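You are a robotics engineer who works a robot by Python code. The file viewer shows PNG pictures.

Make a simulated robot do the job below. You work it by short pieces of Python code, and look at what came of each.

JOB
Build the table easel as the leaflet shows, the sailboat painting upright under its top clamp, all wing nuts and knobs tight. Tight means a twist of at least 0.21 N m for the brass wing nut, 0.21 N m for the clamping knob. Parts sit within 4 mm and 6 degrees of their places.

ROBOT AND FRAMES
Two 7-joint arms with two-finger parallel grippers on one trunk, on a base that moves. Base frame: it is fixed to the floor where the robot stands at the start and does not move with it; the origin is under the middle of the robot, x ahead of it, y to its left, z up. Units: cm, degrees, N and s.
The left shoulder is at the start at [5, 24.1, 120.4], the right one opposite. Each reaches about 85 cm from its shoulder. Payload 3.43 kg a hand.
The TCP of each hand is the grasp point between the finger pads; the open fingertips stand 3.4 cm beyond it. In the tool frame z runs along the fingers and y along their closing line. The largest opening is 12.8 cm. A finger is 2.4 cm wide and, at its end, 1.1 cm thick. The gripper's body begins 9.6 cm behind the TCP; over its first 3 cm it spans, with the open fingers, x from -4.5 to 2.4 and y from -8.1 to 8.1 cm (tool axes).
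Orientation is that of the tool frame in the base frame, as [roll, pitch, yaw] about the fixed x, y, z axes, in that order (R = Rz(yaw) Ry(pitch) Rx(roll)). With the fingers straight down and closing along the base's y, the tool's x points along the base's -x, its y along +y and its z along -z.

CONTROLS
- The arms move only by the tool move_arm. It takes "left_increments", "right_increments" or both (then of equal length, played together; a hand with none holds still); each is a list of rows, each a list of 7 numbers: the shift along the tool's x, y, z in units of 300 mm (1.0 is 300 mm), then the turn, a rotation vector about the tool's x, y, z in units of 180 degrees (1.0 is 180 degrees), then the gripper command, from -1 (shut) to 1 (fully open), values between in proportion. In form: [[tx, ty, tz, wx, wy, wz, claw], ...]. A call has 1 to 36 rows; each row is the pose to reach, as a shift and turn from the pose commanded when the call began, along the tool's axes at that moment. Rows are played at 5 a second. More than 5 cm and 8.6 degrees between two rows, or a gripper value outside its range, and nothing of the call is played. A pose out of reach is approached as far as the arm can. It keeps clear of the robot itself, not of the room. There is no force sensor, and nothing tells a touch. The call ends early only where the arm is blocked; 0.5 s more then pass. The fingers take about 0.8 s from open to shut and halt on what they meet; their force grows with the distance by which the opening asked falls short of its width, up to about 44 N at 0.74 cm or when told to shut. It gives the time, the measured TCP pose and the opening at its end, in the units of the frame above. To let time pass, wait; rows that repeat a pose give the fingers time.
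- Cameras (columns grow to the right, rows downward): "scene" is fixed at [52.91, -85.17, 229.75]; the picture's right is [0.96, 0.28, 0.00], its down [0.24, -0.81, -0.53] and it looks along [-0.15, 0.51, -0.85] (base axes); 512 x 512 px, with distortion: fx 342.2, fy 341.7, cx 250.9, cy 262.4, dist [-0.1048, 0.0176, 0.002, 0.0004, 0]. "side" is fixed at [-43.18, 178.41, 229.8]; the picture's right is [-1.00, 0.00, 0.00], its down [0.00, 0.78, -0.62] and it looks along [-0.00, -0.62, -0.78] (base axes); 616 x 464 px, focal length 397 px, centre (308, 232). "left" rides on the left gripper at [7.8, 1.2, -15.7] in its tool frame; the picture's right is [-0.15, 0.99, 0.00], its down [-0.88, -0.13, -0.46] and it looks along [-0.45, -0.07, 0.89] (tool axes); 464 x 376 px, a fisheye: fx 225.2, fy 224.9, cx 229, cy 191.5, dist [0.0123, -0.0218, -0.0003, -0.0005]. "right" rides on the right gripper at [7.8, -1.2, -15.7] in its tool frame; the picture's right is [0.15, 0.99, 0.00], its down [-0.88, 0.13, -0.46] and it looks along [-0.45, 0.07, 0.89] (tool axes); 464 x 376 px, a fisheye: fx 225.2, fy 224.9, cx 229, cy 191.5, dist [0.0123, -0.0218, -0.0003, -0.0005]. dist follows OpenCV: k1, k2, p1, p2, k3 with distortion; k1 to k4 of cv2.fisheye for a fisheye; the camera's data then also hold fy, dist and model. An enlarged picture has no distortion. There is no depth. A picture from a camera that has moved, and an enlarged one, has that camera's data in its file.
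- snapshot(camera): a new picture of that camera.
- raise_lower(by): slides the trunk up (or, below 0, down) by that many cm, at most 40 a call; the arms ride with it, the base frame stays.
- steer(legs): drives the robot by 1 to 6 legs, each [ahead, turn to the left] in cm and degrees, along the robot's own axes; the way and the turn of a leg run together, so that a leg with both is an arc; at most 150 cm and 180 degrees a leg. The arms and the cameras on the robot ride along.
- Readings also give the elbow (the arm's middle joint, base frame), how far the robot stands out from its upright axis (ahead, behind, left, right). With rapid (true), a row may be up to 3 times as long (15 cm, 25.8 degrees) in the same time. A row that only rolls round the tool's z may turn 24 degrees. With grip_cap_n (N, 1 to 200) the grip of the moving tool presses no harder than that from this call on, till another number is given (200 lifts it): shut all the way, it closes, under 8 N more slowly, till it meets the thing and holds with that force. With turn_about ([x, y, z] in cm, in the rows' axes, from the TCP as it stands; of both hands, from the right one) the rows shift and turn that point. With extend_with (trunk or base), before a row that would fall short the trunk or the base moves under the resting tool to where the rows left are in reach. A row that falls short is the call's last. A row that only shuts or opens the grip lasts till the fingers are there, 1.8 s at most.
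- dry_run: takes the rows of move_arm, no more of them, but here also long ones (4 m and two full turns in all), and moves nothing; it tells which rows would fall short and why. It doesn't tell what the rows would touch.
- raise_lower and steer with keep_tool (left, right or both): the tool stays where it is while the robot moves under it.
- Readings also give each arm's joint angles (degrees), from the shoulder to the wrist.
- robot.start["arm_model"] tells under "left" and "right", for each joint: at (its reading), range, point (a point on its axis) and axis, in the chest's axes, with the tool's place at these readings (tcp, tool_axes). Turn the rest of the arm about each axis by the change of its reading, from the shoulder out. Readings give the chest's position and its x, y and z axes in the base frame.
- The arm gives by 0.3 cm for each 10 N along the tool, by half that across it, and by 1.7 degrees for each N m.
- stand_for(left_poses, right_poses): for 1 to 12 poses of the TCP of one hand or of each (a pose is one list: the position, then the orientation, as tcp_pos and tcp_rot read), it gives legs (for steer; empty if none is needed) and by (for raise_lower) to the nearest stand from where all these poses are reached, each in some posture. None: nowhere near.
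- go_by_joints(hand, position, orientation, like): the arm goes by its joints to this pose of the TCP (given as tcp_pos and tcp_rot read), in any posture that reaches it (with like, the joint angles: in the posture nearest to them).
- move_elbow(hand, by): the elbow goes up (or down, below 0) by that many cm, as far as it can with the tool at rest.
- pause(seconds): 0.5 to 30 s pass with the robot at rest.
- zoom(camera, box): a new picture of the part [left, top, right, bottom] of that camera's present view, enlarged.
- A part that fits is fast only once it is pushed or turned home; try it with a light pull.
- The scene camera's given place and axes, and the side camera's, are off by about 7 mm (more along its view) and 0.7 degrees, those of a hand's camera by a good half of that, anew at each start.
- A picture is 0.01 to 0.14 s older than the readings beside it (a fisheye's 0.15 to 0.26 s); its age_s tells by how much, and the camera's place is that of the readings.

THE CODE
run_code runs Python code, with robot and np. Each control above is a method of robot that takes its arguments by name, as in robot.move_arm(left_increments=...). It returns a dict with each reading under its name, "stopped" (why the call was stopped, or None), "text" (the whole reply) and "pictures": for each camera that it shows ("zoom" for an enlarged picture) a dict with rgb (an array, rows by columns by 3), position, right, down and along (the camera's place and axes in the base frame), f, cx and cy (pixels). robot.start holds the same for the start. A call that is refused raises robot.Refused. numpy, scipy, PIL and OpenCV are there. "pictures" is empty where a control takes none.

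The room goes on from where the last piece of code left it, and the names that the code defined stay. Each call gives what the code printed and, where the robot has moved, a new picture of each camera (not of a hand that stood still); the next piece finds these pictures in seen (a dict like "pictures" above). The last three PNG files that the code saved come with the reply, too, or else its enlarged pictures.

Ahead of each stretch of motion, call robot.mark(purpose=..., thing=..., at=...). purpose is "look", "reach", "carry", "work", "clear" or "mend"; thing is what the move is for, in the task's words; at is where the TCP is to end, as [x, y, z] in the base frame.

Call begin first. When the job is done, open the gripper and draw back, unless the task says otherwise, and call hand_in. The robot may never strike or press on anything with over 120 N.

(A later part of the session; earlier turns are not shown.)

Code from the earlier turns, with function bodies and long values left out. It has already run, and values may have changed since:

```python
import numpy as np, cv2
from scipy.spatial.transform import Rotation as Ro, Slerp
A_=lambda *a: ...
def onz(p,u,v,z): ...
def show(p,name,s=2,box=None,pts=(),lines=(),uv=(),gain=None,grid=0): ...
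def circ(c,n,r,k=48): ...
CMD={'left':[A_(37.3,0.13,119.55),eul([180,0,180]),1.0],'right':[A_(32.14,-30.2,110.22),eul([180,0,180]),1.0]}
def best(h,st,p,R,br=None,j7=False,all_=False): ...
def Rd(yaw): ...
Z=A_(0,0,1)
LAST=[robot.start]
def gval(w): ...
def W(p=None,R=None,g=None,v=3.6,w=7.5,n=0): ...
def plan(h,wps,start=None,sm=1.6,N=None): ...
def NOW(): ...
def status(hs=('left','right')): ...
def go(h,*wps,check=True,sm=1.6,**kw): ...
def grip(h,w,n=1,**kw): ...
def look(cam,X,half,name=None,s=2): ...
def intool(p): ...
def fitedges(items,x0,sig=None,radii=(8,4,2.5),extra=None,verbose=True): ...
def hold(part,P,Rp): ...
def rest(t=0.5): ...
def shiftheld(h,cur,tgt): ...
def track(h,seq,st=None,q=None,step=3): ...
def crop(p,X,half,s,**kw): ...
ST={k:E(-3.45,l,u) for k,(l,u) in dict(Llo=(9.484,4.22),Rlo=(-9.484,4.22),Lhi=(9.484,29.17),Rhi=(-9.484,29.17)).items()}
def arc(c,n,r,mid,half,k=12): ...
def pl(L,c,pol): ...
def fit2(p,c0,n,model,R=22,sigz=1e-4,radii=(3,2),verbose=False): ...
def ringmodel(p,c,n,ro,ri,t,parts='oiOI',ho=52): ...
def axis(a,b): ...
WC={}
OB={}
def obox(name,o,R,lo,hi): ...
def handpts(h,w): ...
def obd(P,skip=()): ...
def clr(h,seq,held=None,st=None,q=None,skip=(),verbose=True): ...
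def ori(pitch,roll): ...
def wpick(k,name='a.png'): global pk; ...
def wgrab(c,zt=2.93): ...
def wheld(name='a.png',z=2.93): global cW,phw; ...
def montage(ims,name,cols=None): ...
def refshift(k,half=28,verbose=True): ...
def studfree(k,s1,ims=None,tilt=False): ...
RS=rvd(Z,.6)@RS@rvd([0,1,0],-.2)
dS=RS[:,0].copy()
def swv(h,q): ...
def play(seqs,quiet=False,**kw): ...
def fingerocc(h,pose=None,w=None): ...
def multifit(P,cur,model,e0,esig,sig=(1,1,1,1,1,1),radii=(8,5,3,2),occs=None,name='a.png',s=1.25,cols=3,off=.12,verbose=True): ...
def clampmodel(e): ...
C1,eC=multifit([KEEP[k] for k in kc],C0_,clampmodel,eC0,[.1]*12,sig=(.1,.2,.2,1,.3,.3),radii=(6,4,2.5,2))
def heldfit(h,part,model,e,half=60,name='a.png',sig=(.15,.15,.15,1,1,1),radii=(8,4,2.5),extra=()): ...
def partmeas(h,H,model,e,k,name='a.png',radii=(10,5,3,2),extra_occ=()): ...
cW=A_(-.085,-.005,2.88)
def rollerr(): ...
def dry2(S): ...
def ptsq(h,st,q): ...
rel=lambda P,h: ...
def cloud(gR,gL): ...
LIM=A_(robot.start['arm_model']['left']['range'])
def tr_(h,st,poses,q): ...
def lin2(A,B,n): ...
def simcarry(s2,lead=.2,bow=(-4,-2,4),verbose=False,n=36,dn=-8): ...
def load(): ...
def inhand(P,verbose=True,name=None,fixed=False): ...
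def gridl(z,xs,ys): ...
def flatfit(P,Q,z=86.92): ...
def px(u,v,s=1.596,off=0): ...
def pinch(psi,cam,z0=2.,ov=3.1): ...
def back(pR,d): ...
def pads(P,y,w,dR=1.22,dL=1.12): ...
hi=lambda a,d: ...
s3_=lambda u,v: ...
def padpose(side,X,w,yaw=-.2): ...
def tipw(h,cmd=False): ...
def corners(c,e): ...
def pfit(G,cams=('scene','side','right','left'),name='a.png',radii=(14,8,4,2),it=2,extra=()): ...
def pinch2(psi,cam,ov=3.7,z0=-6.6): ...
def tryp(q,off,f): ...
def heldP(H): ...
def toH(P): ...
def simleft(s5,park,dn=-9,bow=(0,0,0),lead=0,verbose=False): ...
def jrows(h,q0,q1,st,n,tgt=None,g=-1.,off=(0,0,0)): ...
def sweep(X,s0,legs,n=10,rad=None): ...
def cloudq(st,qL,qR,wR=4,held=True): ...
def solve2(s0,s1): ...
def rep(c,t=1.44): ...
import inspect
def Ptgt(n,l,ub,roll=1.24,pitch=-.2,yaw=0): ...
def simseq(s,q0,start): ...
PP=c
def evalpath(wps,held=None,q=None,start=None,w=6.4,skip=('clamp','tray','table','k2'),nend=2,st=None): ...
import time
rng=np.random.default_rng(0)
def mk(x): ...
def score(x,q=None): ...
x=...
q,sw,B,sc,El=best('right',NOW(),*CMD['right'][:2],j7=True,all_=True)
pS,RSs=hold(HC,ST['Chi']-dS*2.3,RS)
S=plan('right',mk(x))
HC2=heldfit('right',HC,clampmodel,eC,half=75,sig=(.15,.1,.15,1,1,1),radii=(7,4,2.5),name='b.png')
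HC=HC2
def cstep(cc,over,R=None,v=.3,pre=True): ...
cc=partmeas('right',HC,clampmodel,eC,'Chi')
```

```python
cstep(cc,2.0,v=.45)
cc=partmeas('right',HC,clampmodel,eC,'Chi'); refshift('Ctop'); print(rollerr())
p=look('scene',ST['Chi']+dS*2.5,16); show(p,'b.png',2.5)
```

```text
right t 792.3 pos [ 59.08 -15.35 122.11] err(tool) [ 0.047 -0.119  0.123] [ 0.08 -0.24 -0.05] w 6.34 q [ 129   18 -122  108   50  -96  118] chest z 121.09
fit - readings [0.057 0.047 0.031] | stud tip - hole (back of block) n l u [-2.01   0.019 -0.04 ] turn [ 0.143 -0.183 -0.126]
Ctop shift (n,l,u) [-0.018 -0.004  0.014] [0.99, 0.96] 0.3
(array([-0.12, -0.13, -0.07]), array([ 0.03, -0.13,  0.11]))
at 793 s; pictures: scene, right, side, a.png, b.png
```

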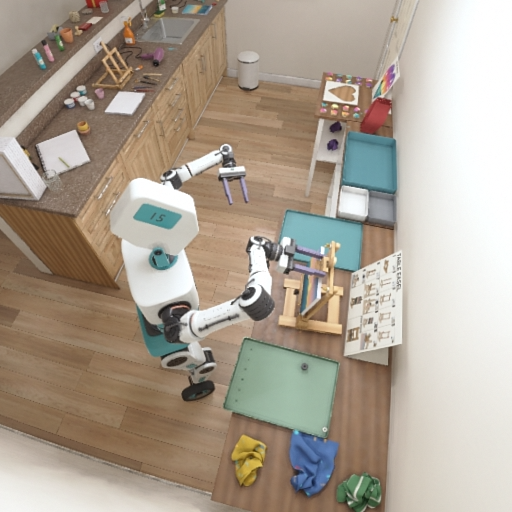

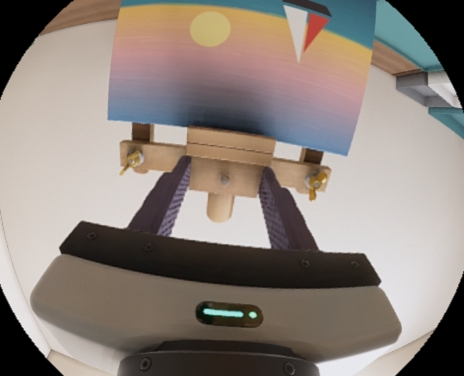

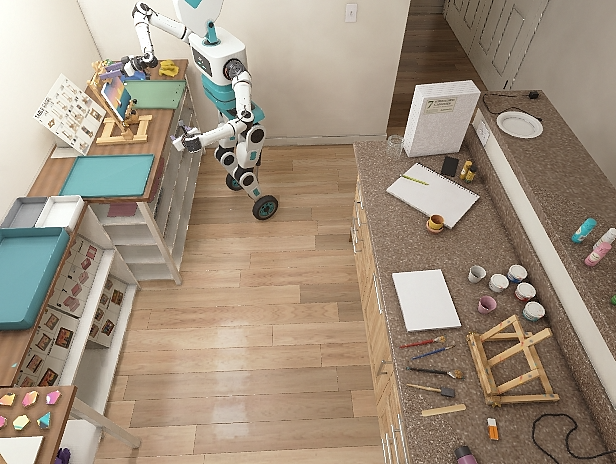

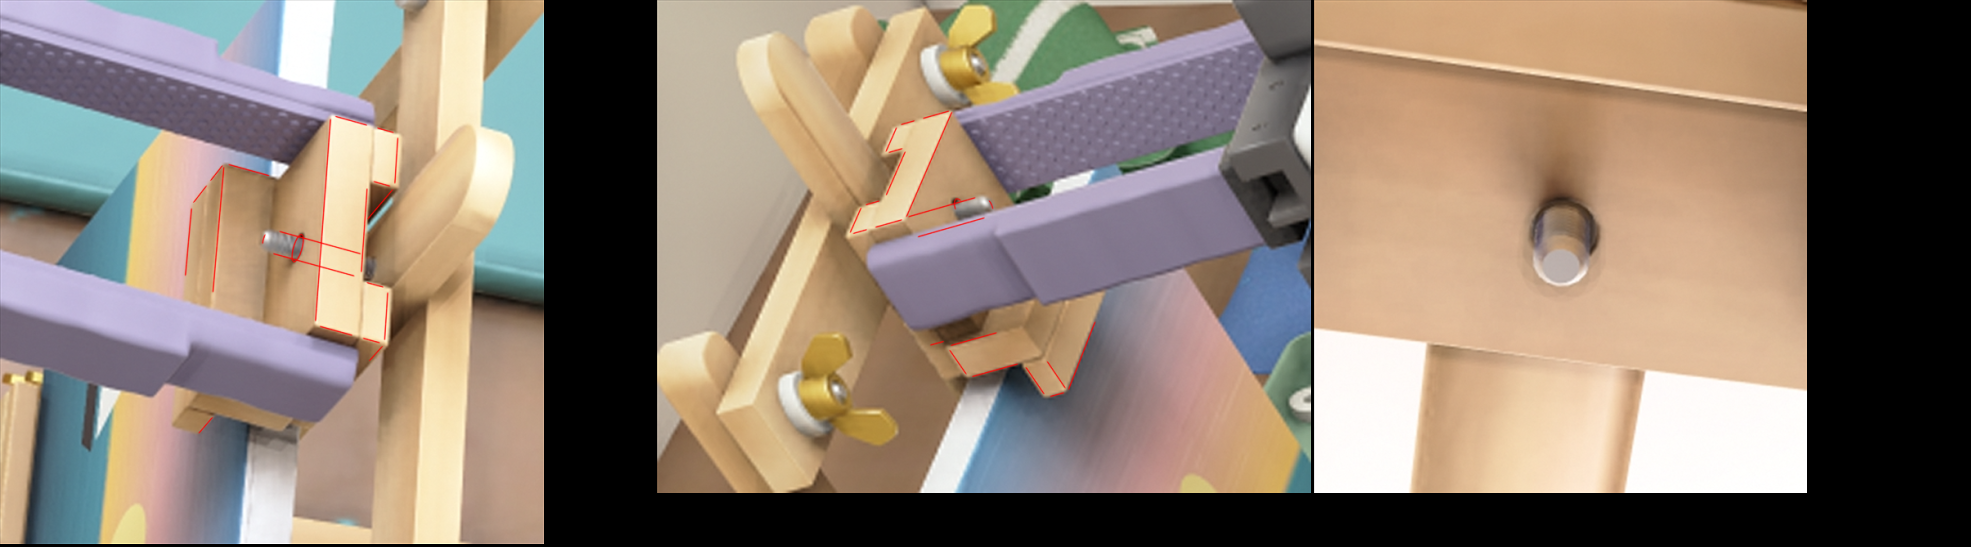

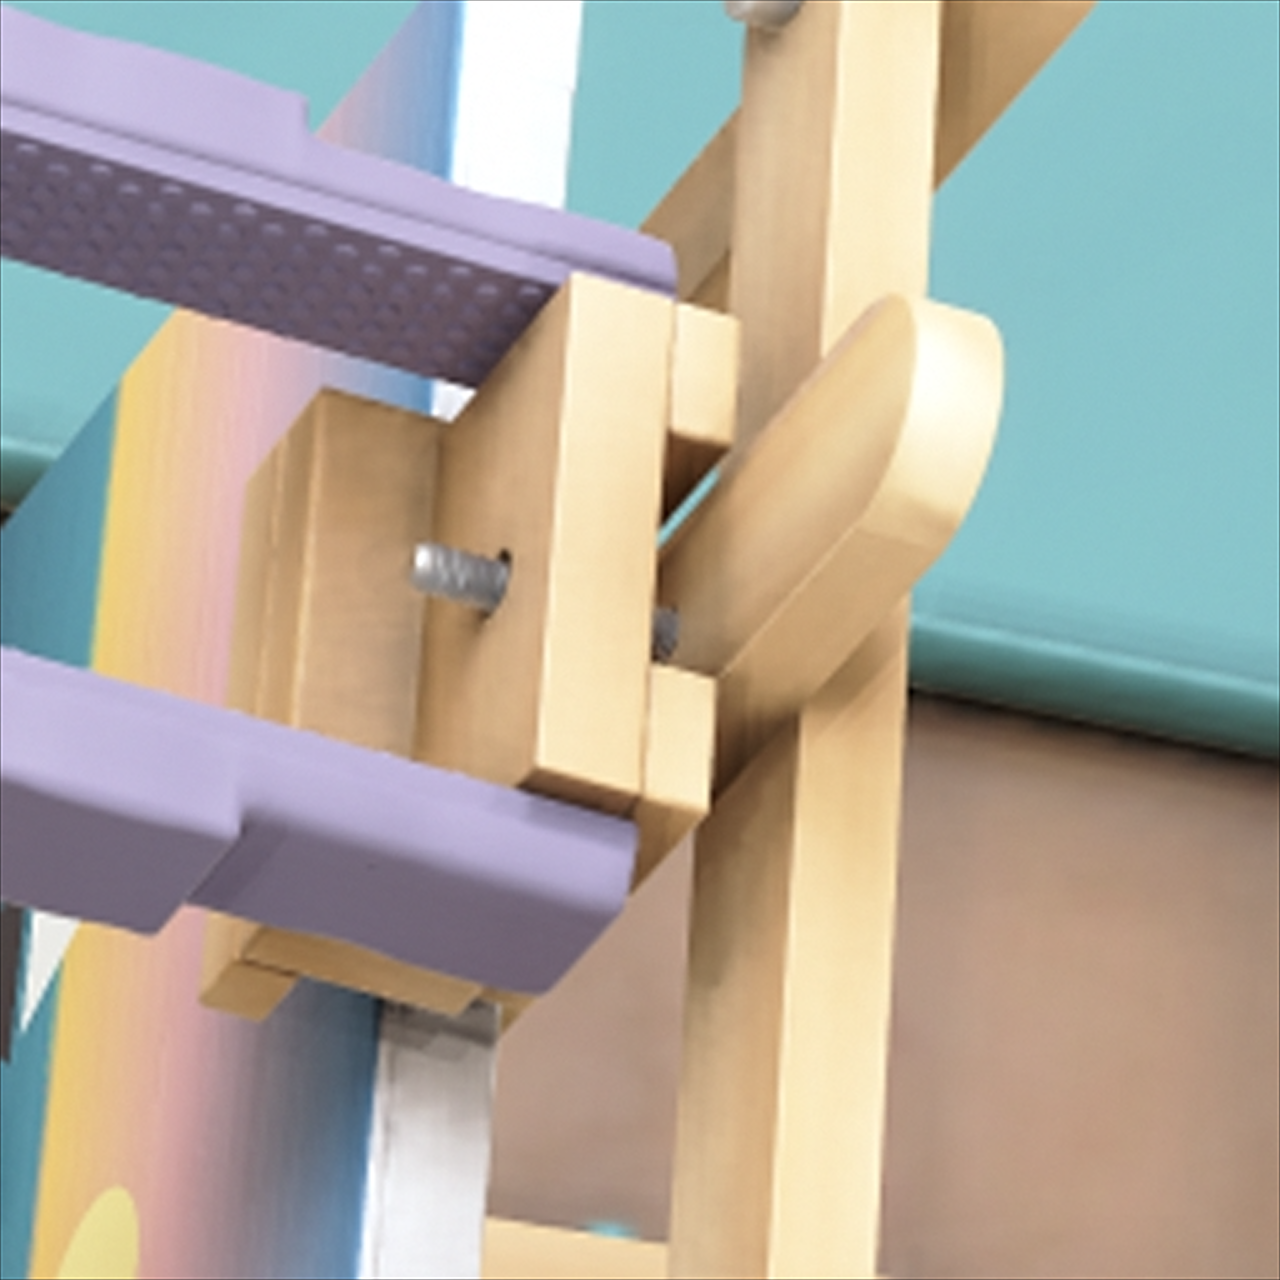

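```python
cstep(cc,2.88,v=.3)
cc=partmeas('right',HC,clampmodel,eC,'Chi'); refshift('Ctop'); print(rollerr())
p=look('scene',ST['Chi']+dS*2.5,16); show(p,'b.png',2.5)
c=pfit(PP,cams=('scene','side'),name=None); rep(c,1.44)
```

```text
right t 793.8 pos [ 59.89 -15.17 121.98] err(tool) [-0.037 -0.032  0.084] [0.22 0.18 0.02] w 6.34 q [ 129   18 -122  106   50  -95  117] chest z 121.09
fit - readings [0.099 0.021 0.041] | stud tip - hole (back of block) n l u [-2.899 -0.058 -0.059] turn [ 0.139  0.414 -0.034]
Ctop shift (n,l,u) [0.039 0.013 0.009] [0.98, 0.96] 0.1
(array([0.22, 0.18, 0.02]), array([-0.04, -0.03,  0.08]))
face centre (n l u) [ 1.57  0.03 12.01] turn [ 1.26  0.58 -0.01] back corners [[2.92, 11.65, 3.36], [2.92, -11.2, 2.86], [3.1, 11.26, 21.14], [3.1, -11.59, 20.63]]
at 794 s; pictures: scene, right, side, a.png, b.png
```

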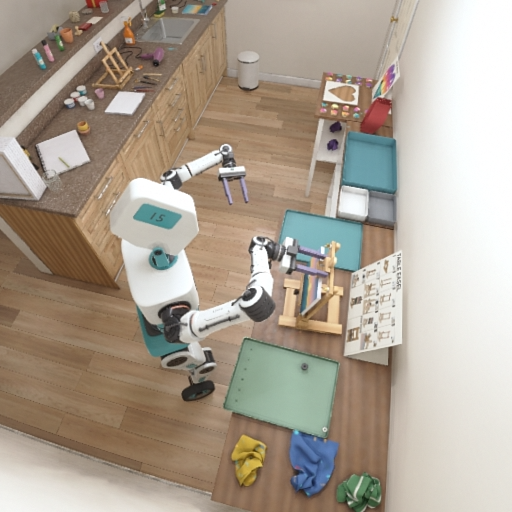

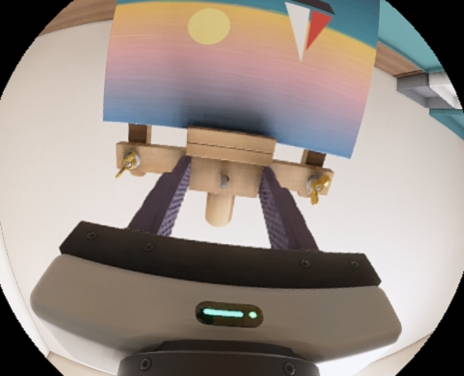

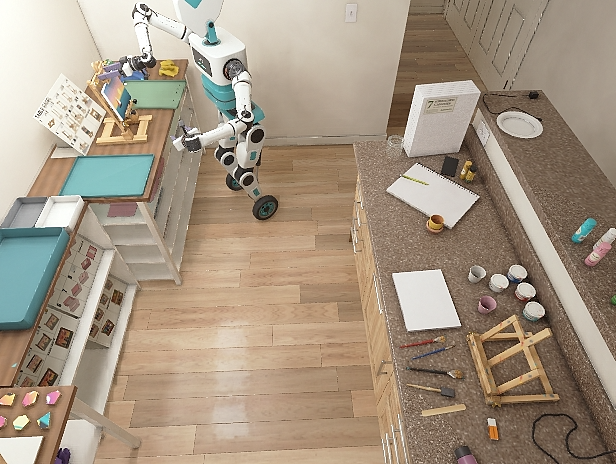

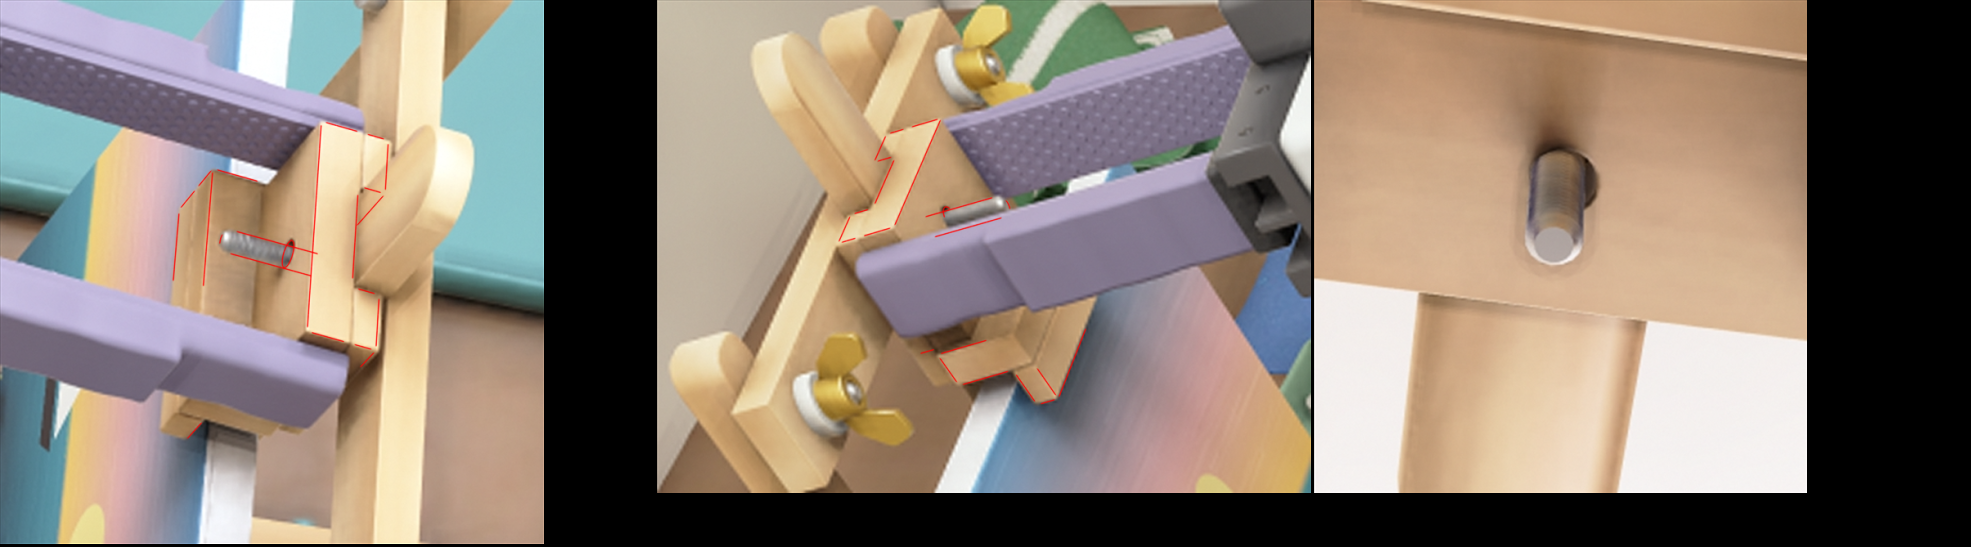

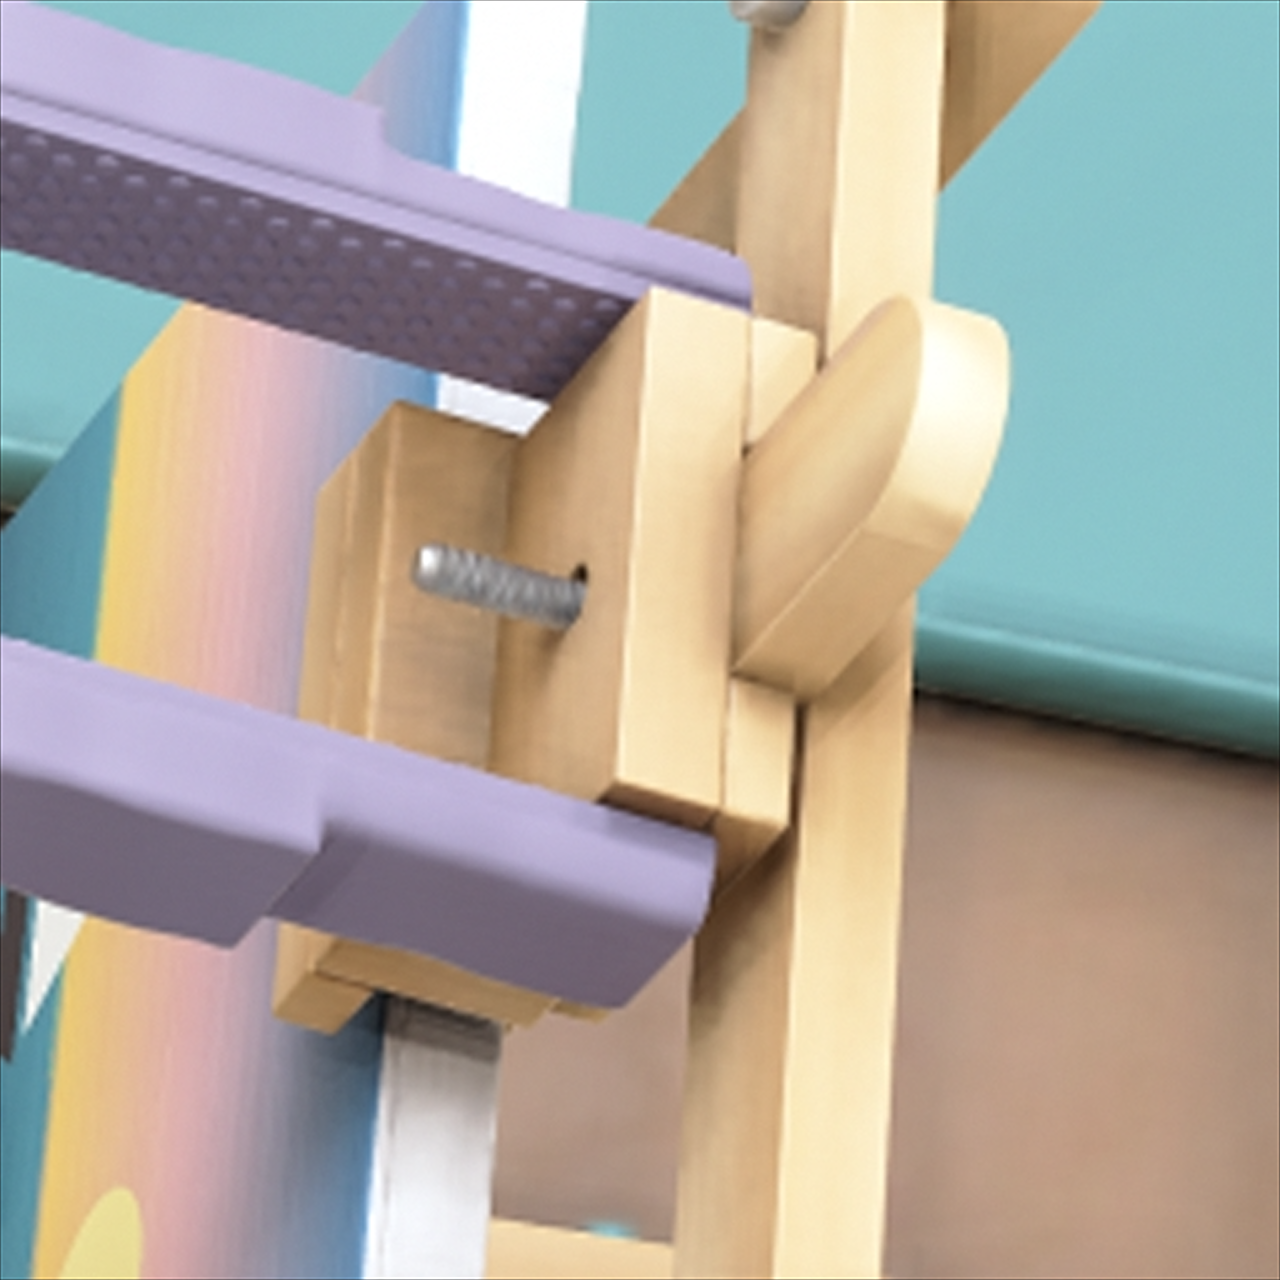

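```python
CC=cc
w0=A_(77.43,-65.06,86.0)
ps=look('scene',w0,11); pd=look('side',w0,8)
ln=[circ(w0,Z,.88),circ(w0,Z,.36)]
ln2=[np.array([[x,y,z] for y in np.linspace(-68,-61,8)]) for x,z in((78.4,87),(78.4,85.45))]
montage([show(ps,None,1.8,lines=ln+ln2),show(pd,None,1.5,lines=ln+ln2)],'a.png')
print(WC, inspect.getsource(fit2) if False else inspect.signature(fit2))
print(handpts('right',2.6)['fing'].round(2))
```

```text
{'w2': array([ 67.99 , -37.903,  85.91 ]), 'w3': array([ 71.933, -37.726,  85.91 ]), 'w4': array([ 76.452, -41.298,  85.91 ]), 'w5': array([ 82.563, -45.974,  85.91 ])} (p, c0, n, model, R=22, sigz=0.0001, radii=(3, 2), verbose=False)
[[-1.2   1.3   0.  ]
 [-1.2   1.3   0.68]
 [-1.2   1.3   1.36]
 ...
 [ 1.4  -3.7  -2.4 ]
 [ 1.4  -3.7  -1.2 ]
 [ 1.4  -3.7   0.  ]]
at 794 s; pictures: a.png
```

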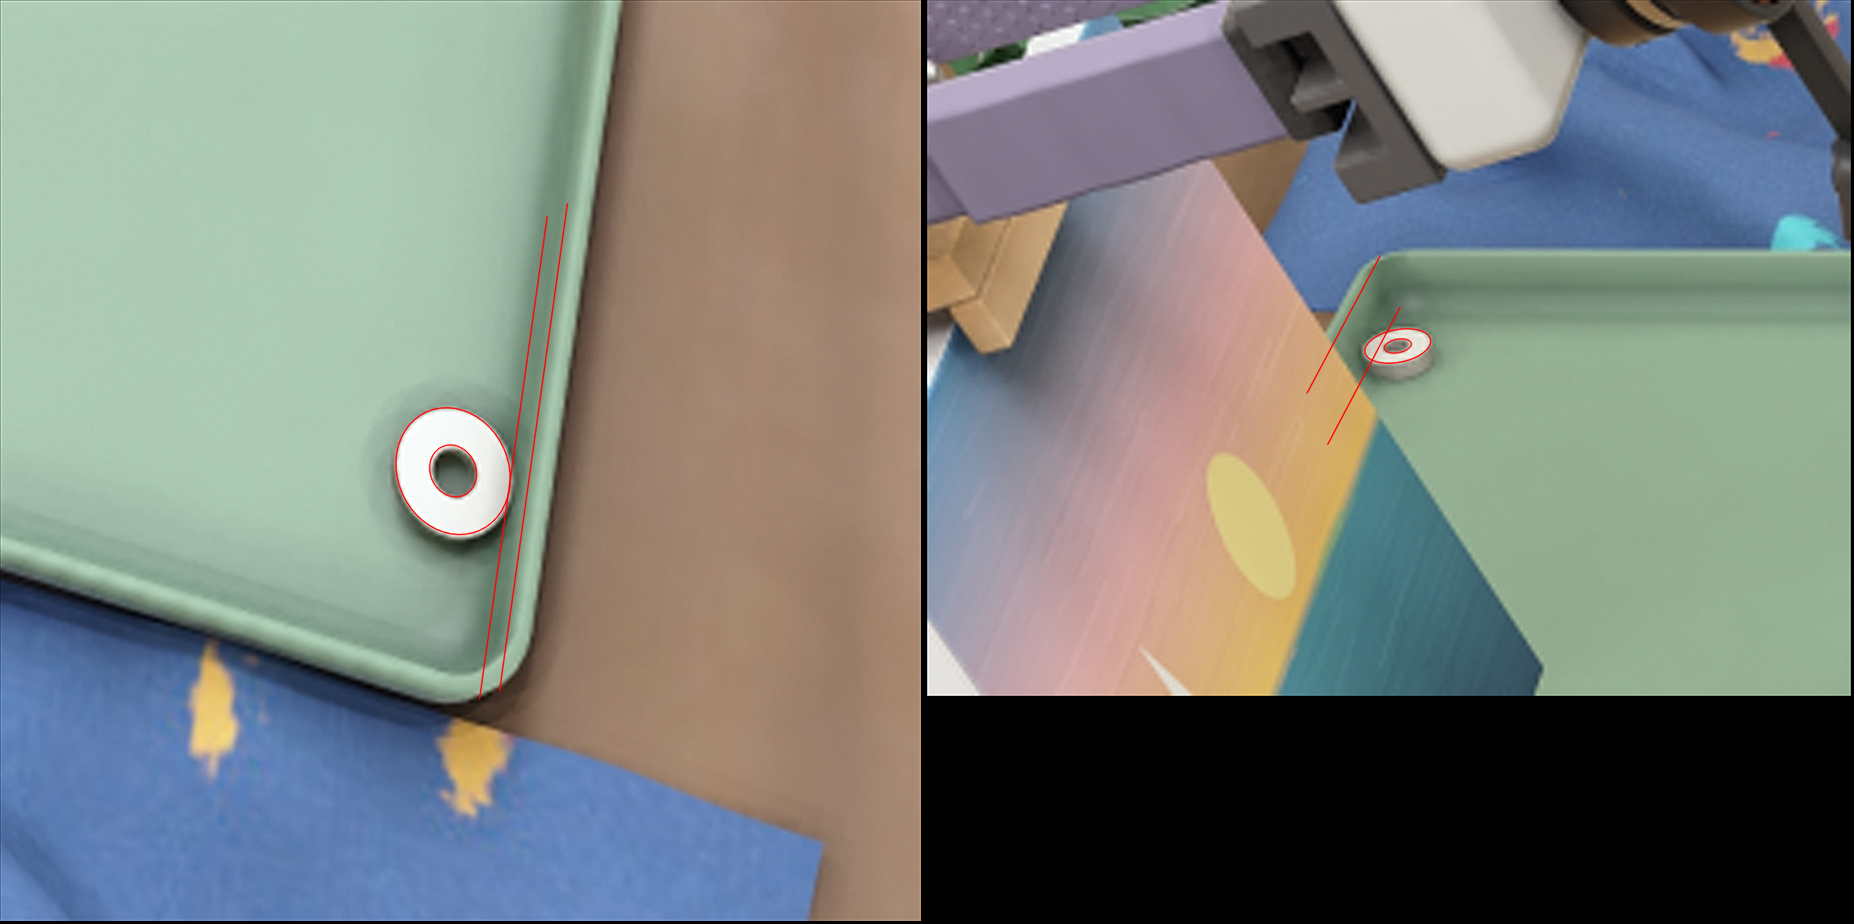

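```python
for uv,z in (((420,668),87.0),((300,637),87),((553,400),87),((530,560),87)):
    print(onz(ps,uv[0]/1.8,uv[1]/1.8,z).round(2))
WC['w6']=w0
obox('clampOn',CC[0],CC[1],[-1.4,-3.5,-4.5],[1.9,3.5,1.6]); OB.pop('clamp',None)
def search(mk,x,sig,held=None,w=3,q=None,start=None,nend=3,nbeg=0,n=140,skip=('tray','table','k2'),mm=15):
    t0=time.time(); HPt=np.vstack(list(handpts('right',w).values())+([held] if held is not None else []))
    def score(x):
        S=plan('right',mk(x),start=start); T=track('right',S,q=q)
        m=np.minimum(T[:,:7]-LIM[:7,0],LIM[:7,1]-T[:,:7]).min(0)
        d=min(obd(HPt@R.T+p,skip)[0] for p,R,g in S[nbeg:len(S)-nend])
        return min(m[:6].min(),mm)+2*min(d,4)-.4*len(S)-20*max(T[:,7].max()-.1,0),len(S),m.round(0),round(float(d),1),T[-1].round(0)
    b=score(x); print('first',b)
    for i in range(n):
        xn=x+rng.normal(size=len(x))*sig*(1 if i<n*.6 else .5); s=score(xn)
        if s[0]>b[0]: x,b=xn,s
        if time.time()-t0>40: break
    print(x.round(2),b); return x
p0,R0,_=CMD['right']; preW=A_(w0[0]-.45,w0[1],92.6)
def mk(x): return [W(p0-dS*4.6,v=2,g=gval(7.6)),W(A_(*x[:3]),ori(x[3],x[4]),g=gval(5)),W(preW+[-2.5,1.5,4],Rd(0),g=gval(2.4)),W(preW,v=2.5)]
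x=search(mk,A_(54,-34,117,.55,0),A_(2,2,2,.06,3),w=7.6,nbeg=3,nend=0,start=(p0,R0,gval(7.6)))
```

```text
[ 77.19 -68.01  87.  ]
[ 75.36 -68.08  87.  ]
[ 78.59 -63.81  87.  ]
[ 78.58 -66.1   87.  ]
first (np.float64(5.386085332784399), 23, array([30., 40., 14., 12., 47., 15., 53.]), 1.5, array([ 102.,   66., -132.,   39.,  117.,  -76.,    5.,    0.]))
[ 45.92 -21.3  122.2    0.53 -13.92] (np.float64(10.720887709239264), 27, array([34., 40., 23., 21., 52., 15., 53.]), 3.5, array([  99.,   67., -123.,   39.,  112.,  -77.,    6.,    0.]))
at 794 s; pictures: none, as the robot has not moved
```

```python
robot.mark(purpose='clear',thing='top clamp',at=(p0-dS*4.6).round(1).tolist())
grip('right',7.6); rest()
oc=[fingerocc('right')]
P=[look('scene',CC[0],18),look('side',CC[0],13)]
c,_=multifit(P,CC,clampmodel,eC,[.001]*len(eC),sig=(.3,.3,.3,2,2,2),occs=[oc]*2,radii=(8,5,3,2),name='a.png',s=1.6,cols=2,verbose=False)
print(RS.T@(c[0]-ST['Chi']),np.degrees(Ro.from_matrix(RS.T@c[1]).as_rotvec())); refshift('Ctop'); CC=c
S=plan('right',mk(x)); _=clr('right',S,skip=('tray',)); print(dry2({'right':S}))
```

```text
right t 795.2 pos [ 59.92 -15.18 121.92] err(tool) [ 0.015 -0.045  0.126] [0.12 0.18 0.02] w 7.64 q [ 128   18 -122  107   50  -95  117] chest z 121.09
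[ 1.677 -0.012 -0.087] [ 0.063 -0.251  0.03 ]
Ctop shift (n,l,u) [-0.024 -0.009  0.023] [0.99, 0.85] 0.3
0 [ 59.1 -15.2 122.1] [ 129   18 -122  108   50  -96  118] m 18 e0.0 fing 0.3 clampOn;
1 [ 57.5 -15.4 122.5] [ 130   17 -121  110   52  -99  119] m 16 e0.0 fing 0.3 clampOn;
2 [ 55.6 -15.7 122.8] [ 131   17 -119  112   55 -101  119] m 14 e0.0 fing 1.7 clampOn;
3 [ 53.7 -16.6 122.8] [ 133   19 -115  114   61 -101  116] m 14 e0.0 fing 3.5 clampOn;
4 [ 51.9 -17.7 122.7] [ 134   21 -111  115   69 -100  111] m 15 e0.0 fing 4.9 stChi;
5 [ 50.1 -18.8 122.5] [ 135   23 -108  116   76 -100  106] m 15 e0.0 
6 [ 48.3 -19.9 122.4] [ 135   25 -104  115   84 -100  102] m 14 e0.0 
7 [ 46.8 -21.2 122.1] [ 136   28 -102  115   91 -101   98] m 14 e0.0 
8 [ 47.3 -23.2 121. ] [ 135   32 -102  117   93 -100   96] m 14 e0.0 
9 [ 49.  -25.9 119.4] [ 134   39 -103  119   92  -99   94] m 15 e0.0 
10 [ 50.8 -28.5 117.8] [ 133   45 -105  122   91  -98   91] m 16 e0.0 
11 [ 52.6 -31.2 116.2] [ 132   52 -106  123   90  -97   88] m 17 e0.0 
12 [ 54.4 -33.8 114.6] [ 131   58 -108  123   88  -97   84] m 18 e0.0 fing 5.3 paint;
13 [ 56.2 -36.5 113. ] [ 131   65 -110  122   87  -96   79] m 19 e0.0 
14 [ 58.  -39.1 111.4] [ 130   70 -111  121   86  -95   73] m 19 e0.0 
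15 [ 59.8 -41.8 109.8] [ 129   75 -112  118   85  -94   68] m 20 e0.0 
16 [ 61.6 -44.4 108.2] [ 128   79 -114  115   84  -93   62] m 21 e0.0 
17 [ 63.4 -47.1 106.6] [ 127   82 -115  110   84  -92   57] m 22 e0.0 
18 [ 65.1 -49.7 105. ] [ 126   84 -116  105   85  -91   51] m 23 e0.0 
19 [ 66.9 -52.4 103.4] [ 124   84 -117   98   86  -90   45] m 25 e0.0 
20 [ 68.7 -55.1 101.8] [ 122   84 -118   91   87  -88   39] m 26 e0.0 
21 [ 70.5 -57.7 100.1] [ 120   83 -120   82   90  -86   33] m 27 e0.0 
22 [ 72.3 -60.4  98.5] [ 117   80 -121   71   94  -85   26] m 25 e0.0 
23 [ 74.  -62.7  96.9] [ 113   76 -123   60  100  -83   19] m 24 e0.0 
24 [ 75.5 -64.2  95. ] [ 107   72 -123   50  105  -80   12] m 23 e0.0 
25 [ 76.6 -64.8  93.3] [ 101   69 -123   43  110  -78    8] m 23 e0.0 fing 4.6 table;
26 [ 77.  -65.1  92.6] [  99   67 -123   39  112  -77    6] m 24 e0.0 fing 3.9 table;
every row is in reach
at 796 s; pictures: scene, right, side, a.png
```

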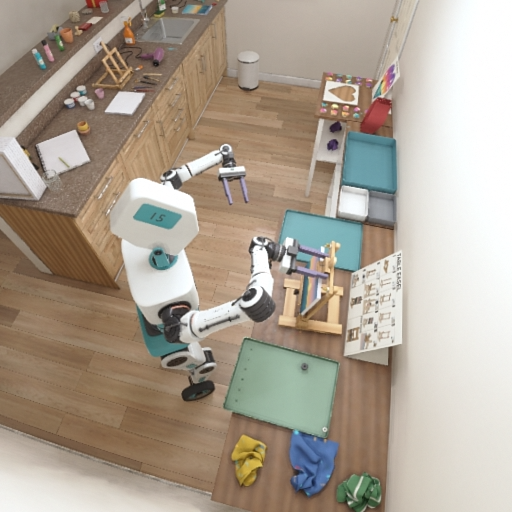

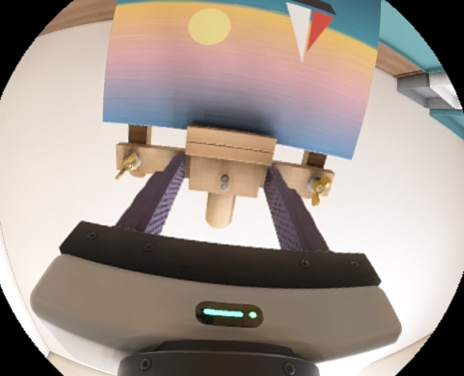

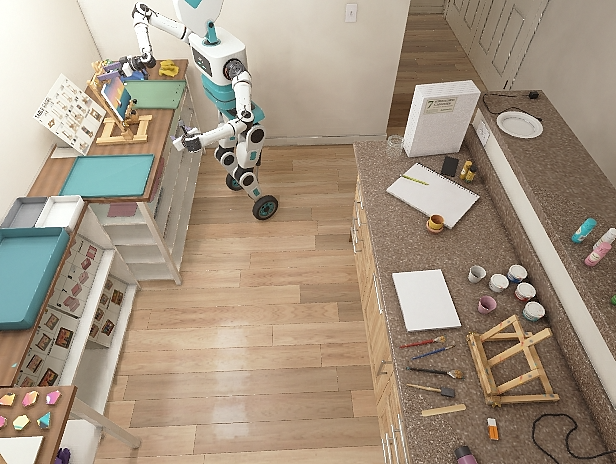

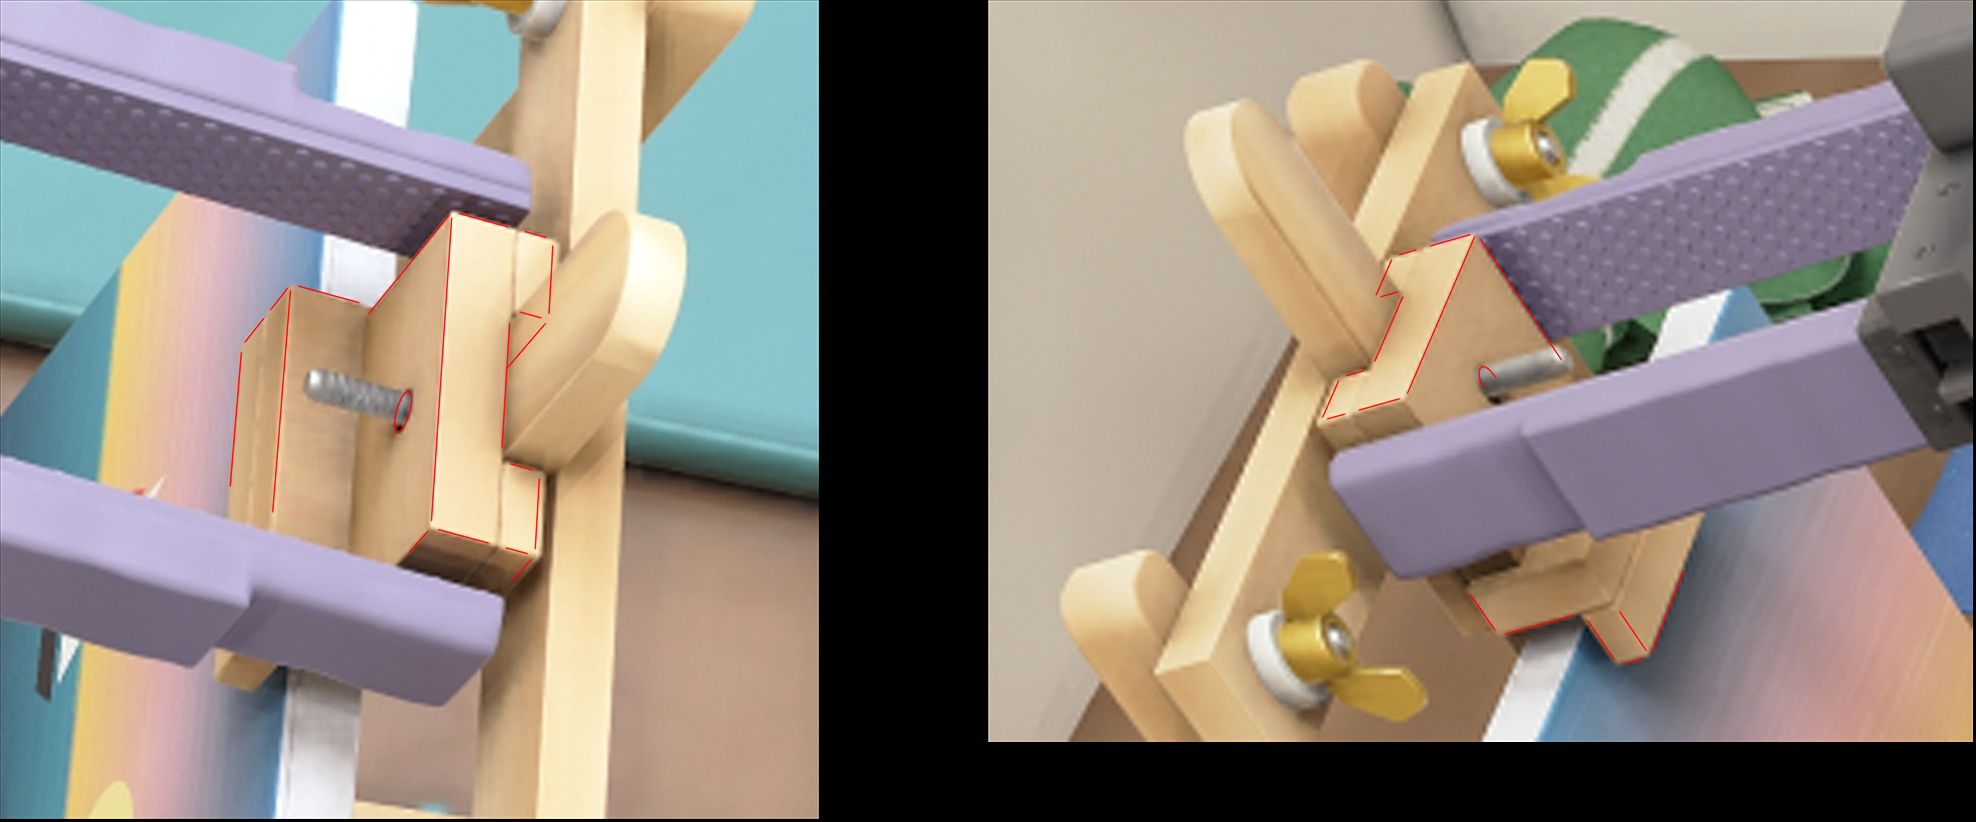

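```python
robot.mark(purpose='reach',thing='washer',at=[77.0,-65.1,88.95])
play({'right':S}); rest(); status(['right'])
ims=[]; studfree('Chi',1.5,ims); montage(ims,'b.png')
cw=wpick('w6')
p=look('right',w0+[0,0,.5],30); show(p,'c.png',2,lines=[np.array([[78.58,y,87] for y in np.linspace(-67,-62,6)]),np.array([[x_,-68.05,87] for x_ in np.linspace(74,77.5,6)])])
```

```text
right t 801.6 pos [ 77.08 -65.17  92.57] err(tool) [-0.1  -0.11  0.03] [-0.1  0.1 -0.2] w 2.43 q [  99   66 -124   38  113  -78    5] chest z 120.81
right t 802.1 pos [ 77.08 -65.14  92.57] err(tool) [-0.1  -0.08  0.03] [ 0.   0.1 -0.2] w 2.43 q [  99   66 -124   38  113  -78    5] chest z 120.81
Chi moved [-0.004 -0.01  -0.004]
expected [-0.4    0.04   6.585] seen [-0.457 -0.016  6.585] world [ 77.58  -65.169  85.766] [ 77.43 -65.06  86.  ]
at 802 s; pictures: scene, right, side, b.png, a.png, c.png
```

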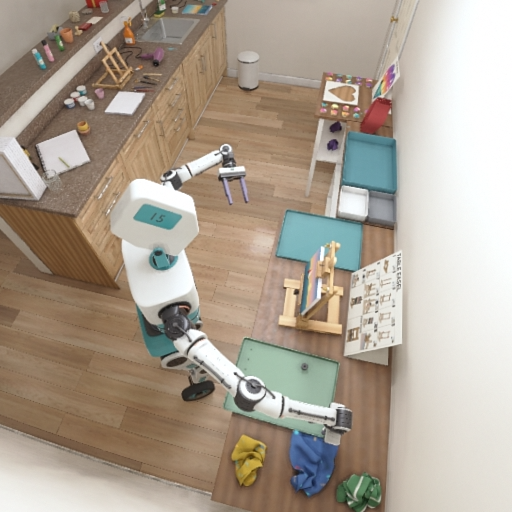

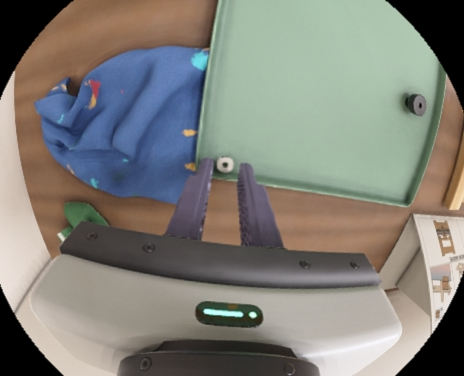

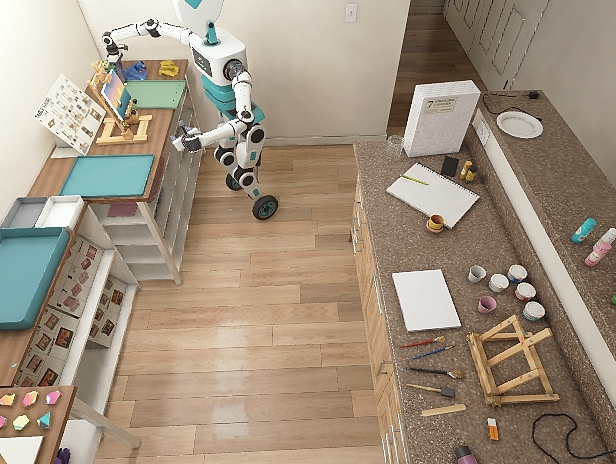

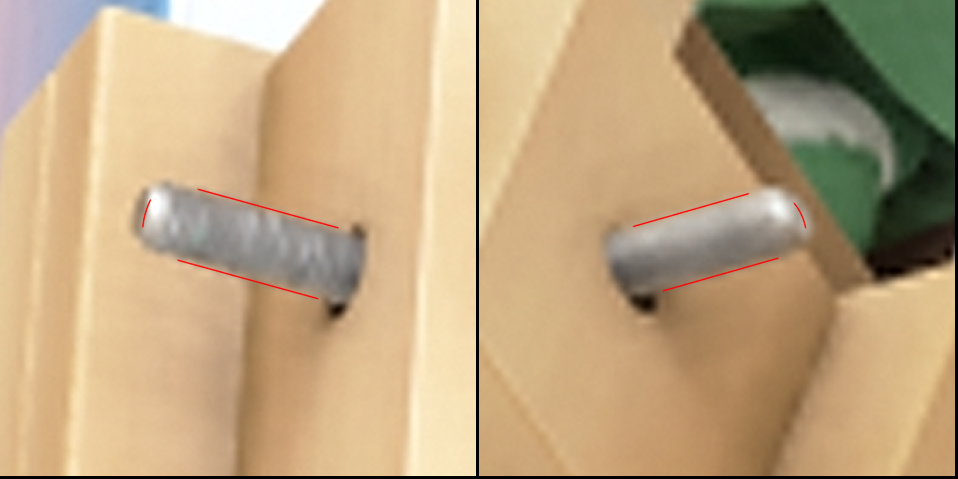

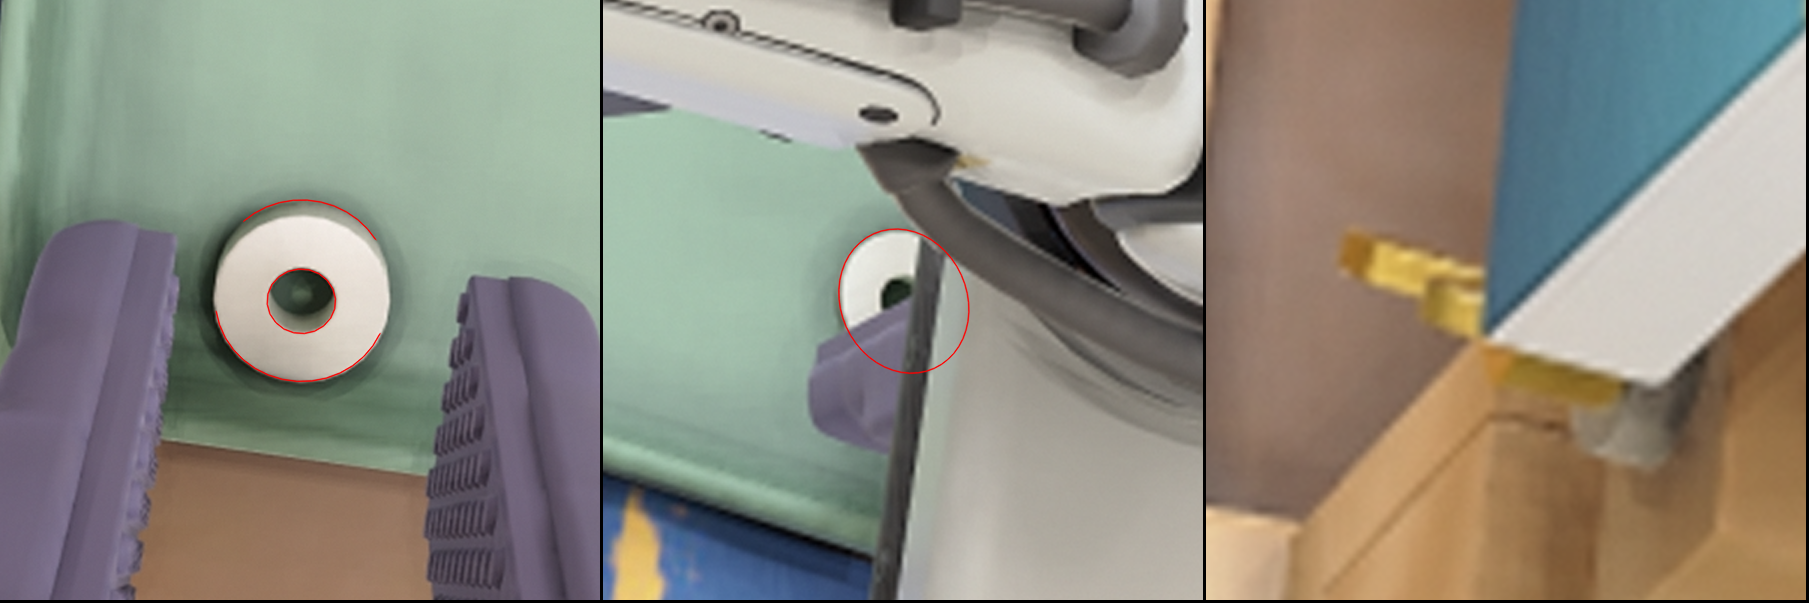

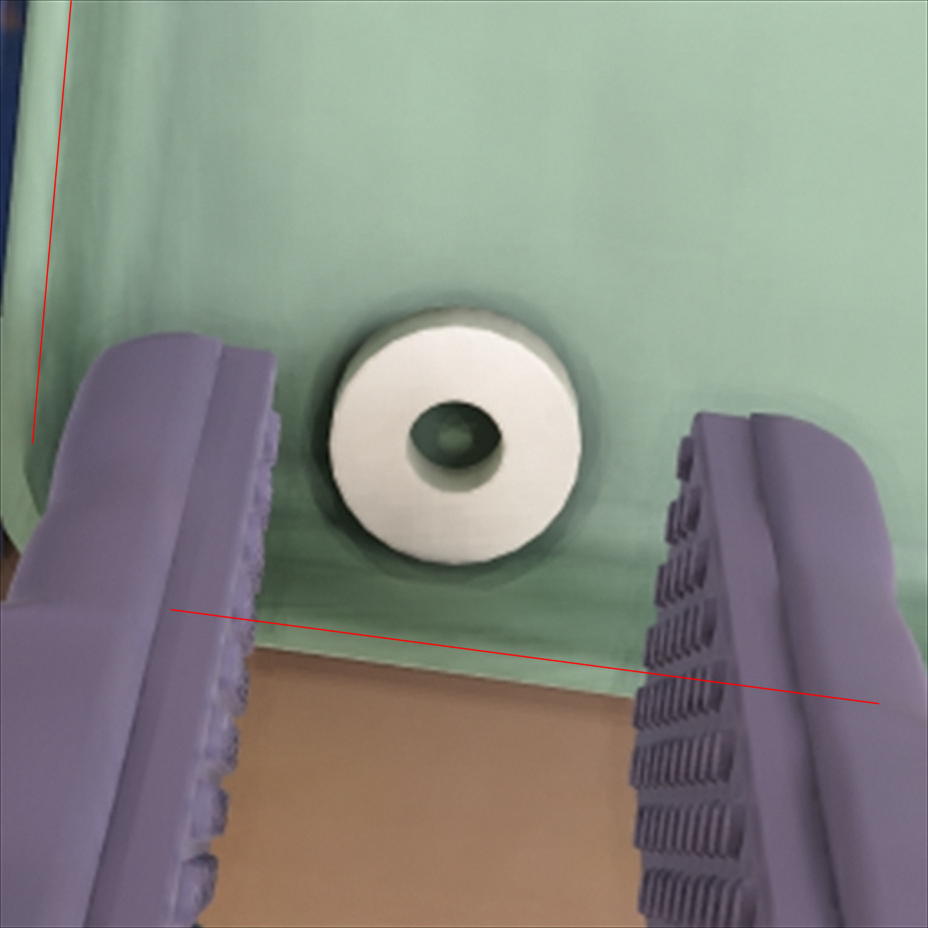

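```python
wgrab(cw+A_(.52,0,.06),2.95)
def wheld(name='a.png',z=2.93,x0=0):
    global cW,phw
    pT,RT=CMD['right'][:2]; phw=intool(look('right',pT+RT@A_(x0,0,2.9),30))
    c=fit2(phw,A_(x0,0,z),Z,lambda c:[pl(circ(c,Z,.36,20),c,1),pl(arc(c,Z,.88,[-1,0,0],52,14),c,-1)],R=25)
    mod=lambda x: ringmodel(phw,x[:3],axis(x[3],x[4]),.881,.363,.576)
    x=fitedges([(phw,mod)],[*c,0,0],sig=[1,1,.03,.02,.02],radii=(4,2.5))
    cW=x[:3]+[.012,0,0]; a=crop(phw,cW,130,3,lines=mod(x))
    if name: montage([a],name)
    return a
wheld(x0=-.5); print(cW)
p=look('side',w0+[0,0,1],9); show(p,'b.png',1.5)
```

```text
right t 803.4 pos [ 77.03 -65.12  88.77] err(tool) [-0.113 -0.044  0.135] [ 0.   0.1 -0.1] w 2.43 q [  91   65 -121   35  116  -74    4] chest z 120.81
right t 804.6 pos [ 77.04 -65.11  88.78] err(tool) [-0.123 -0.034  0.125] [ 0.   0.1 -0.2] w 1.69 q [  91   65 -121   35  116  -74    4] chest z 120.81
fit [-0.506  0.003  2.886  0.005 -0.03 ] sd [0.02  0.004 0.047 0.006 0.009] n 72 / 76 mad 0.26
[-0.494  0.003  2.886]
at 805 s; pictures: scene, right, side, a.png, b.png
```

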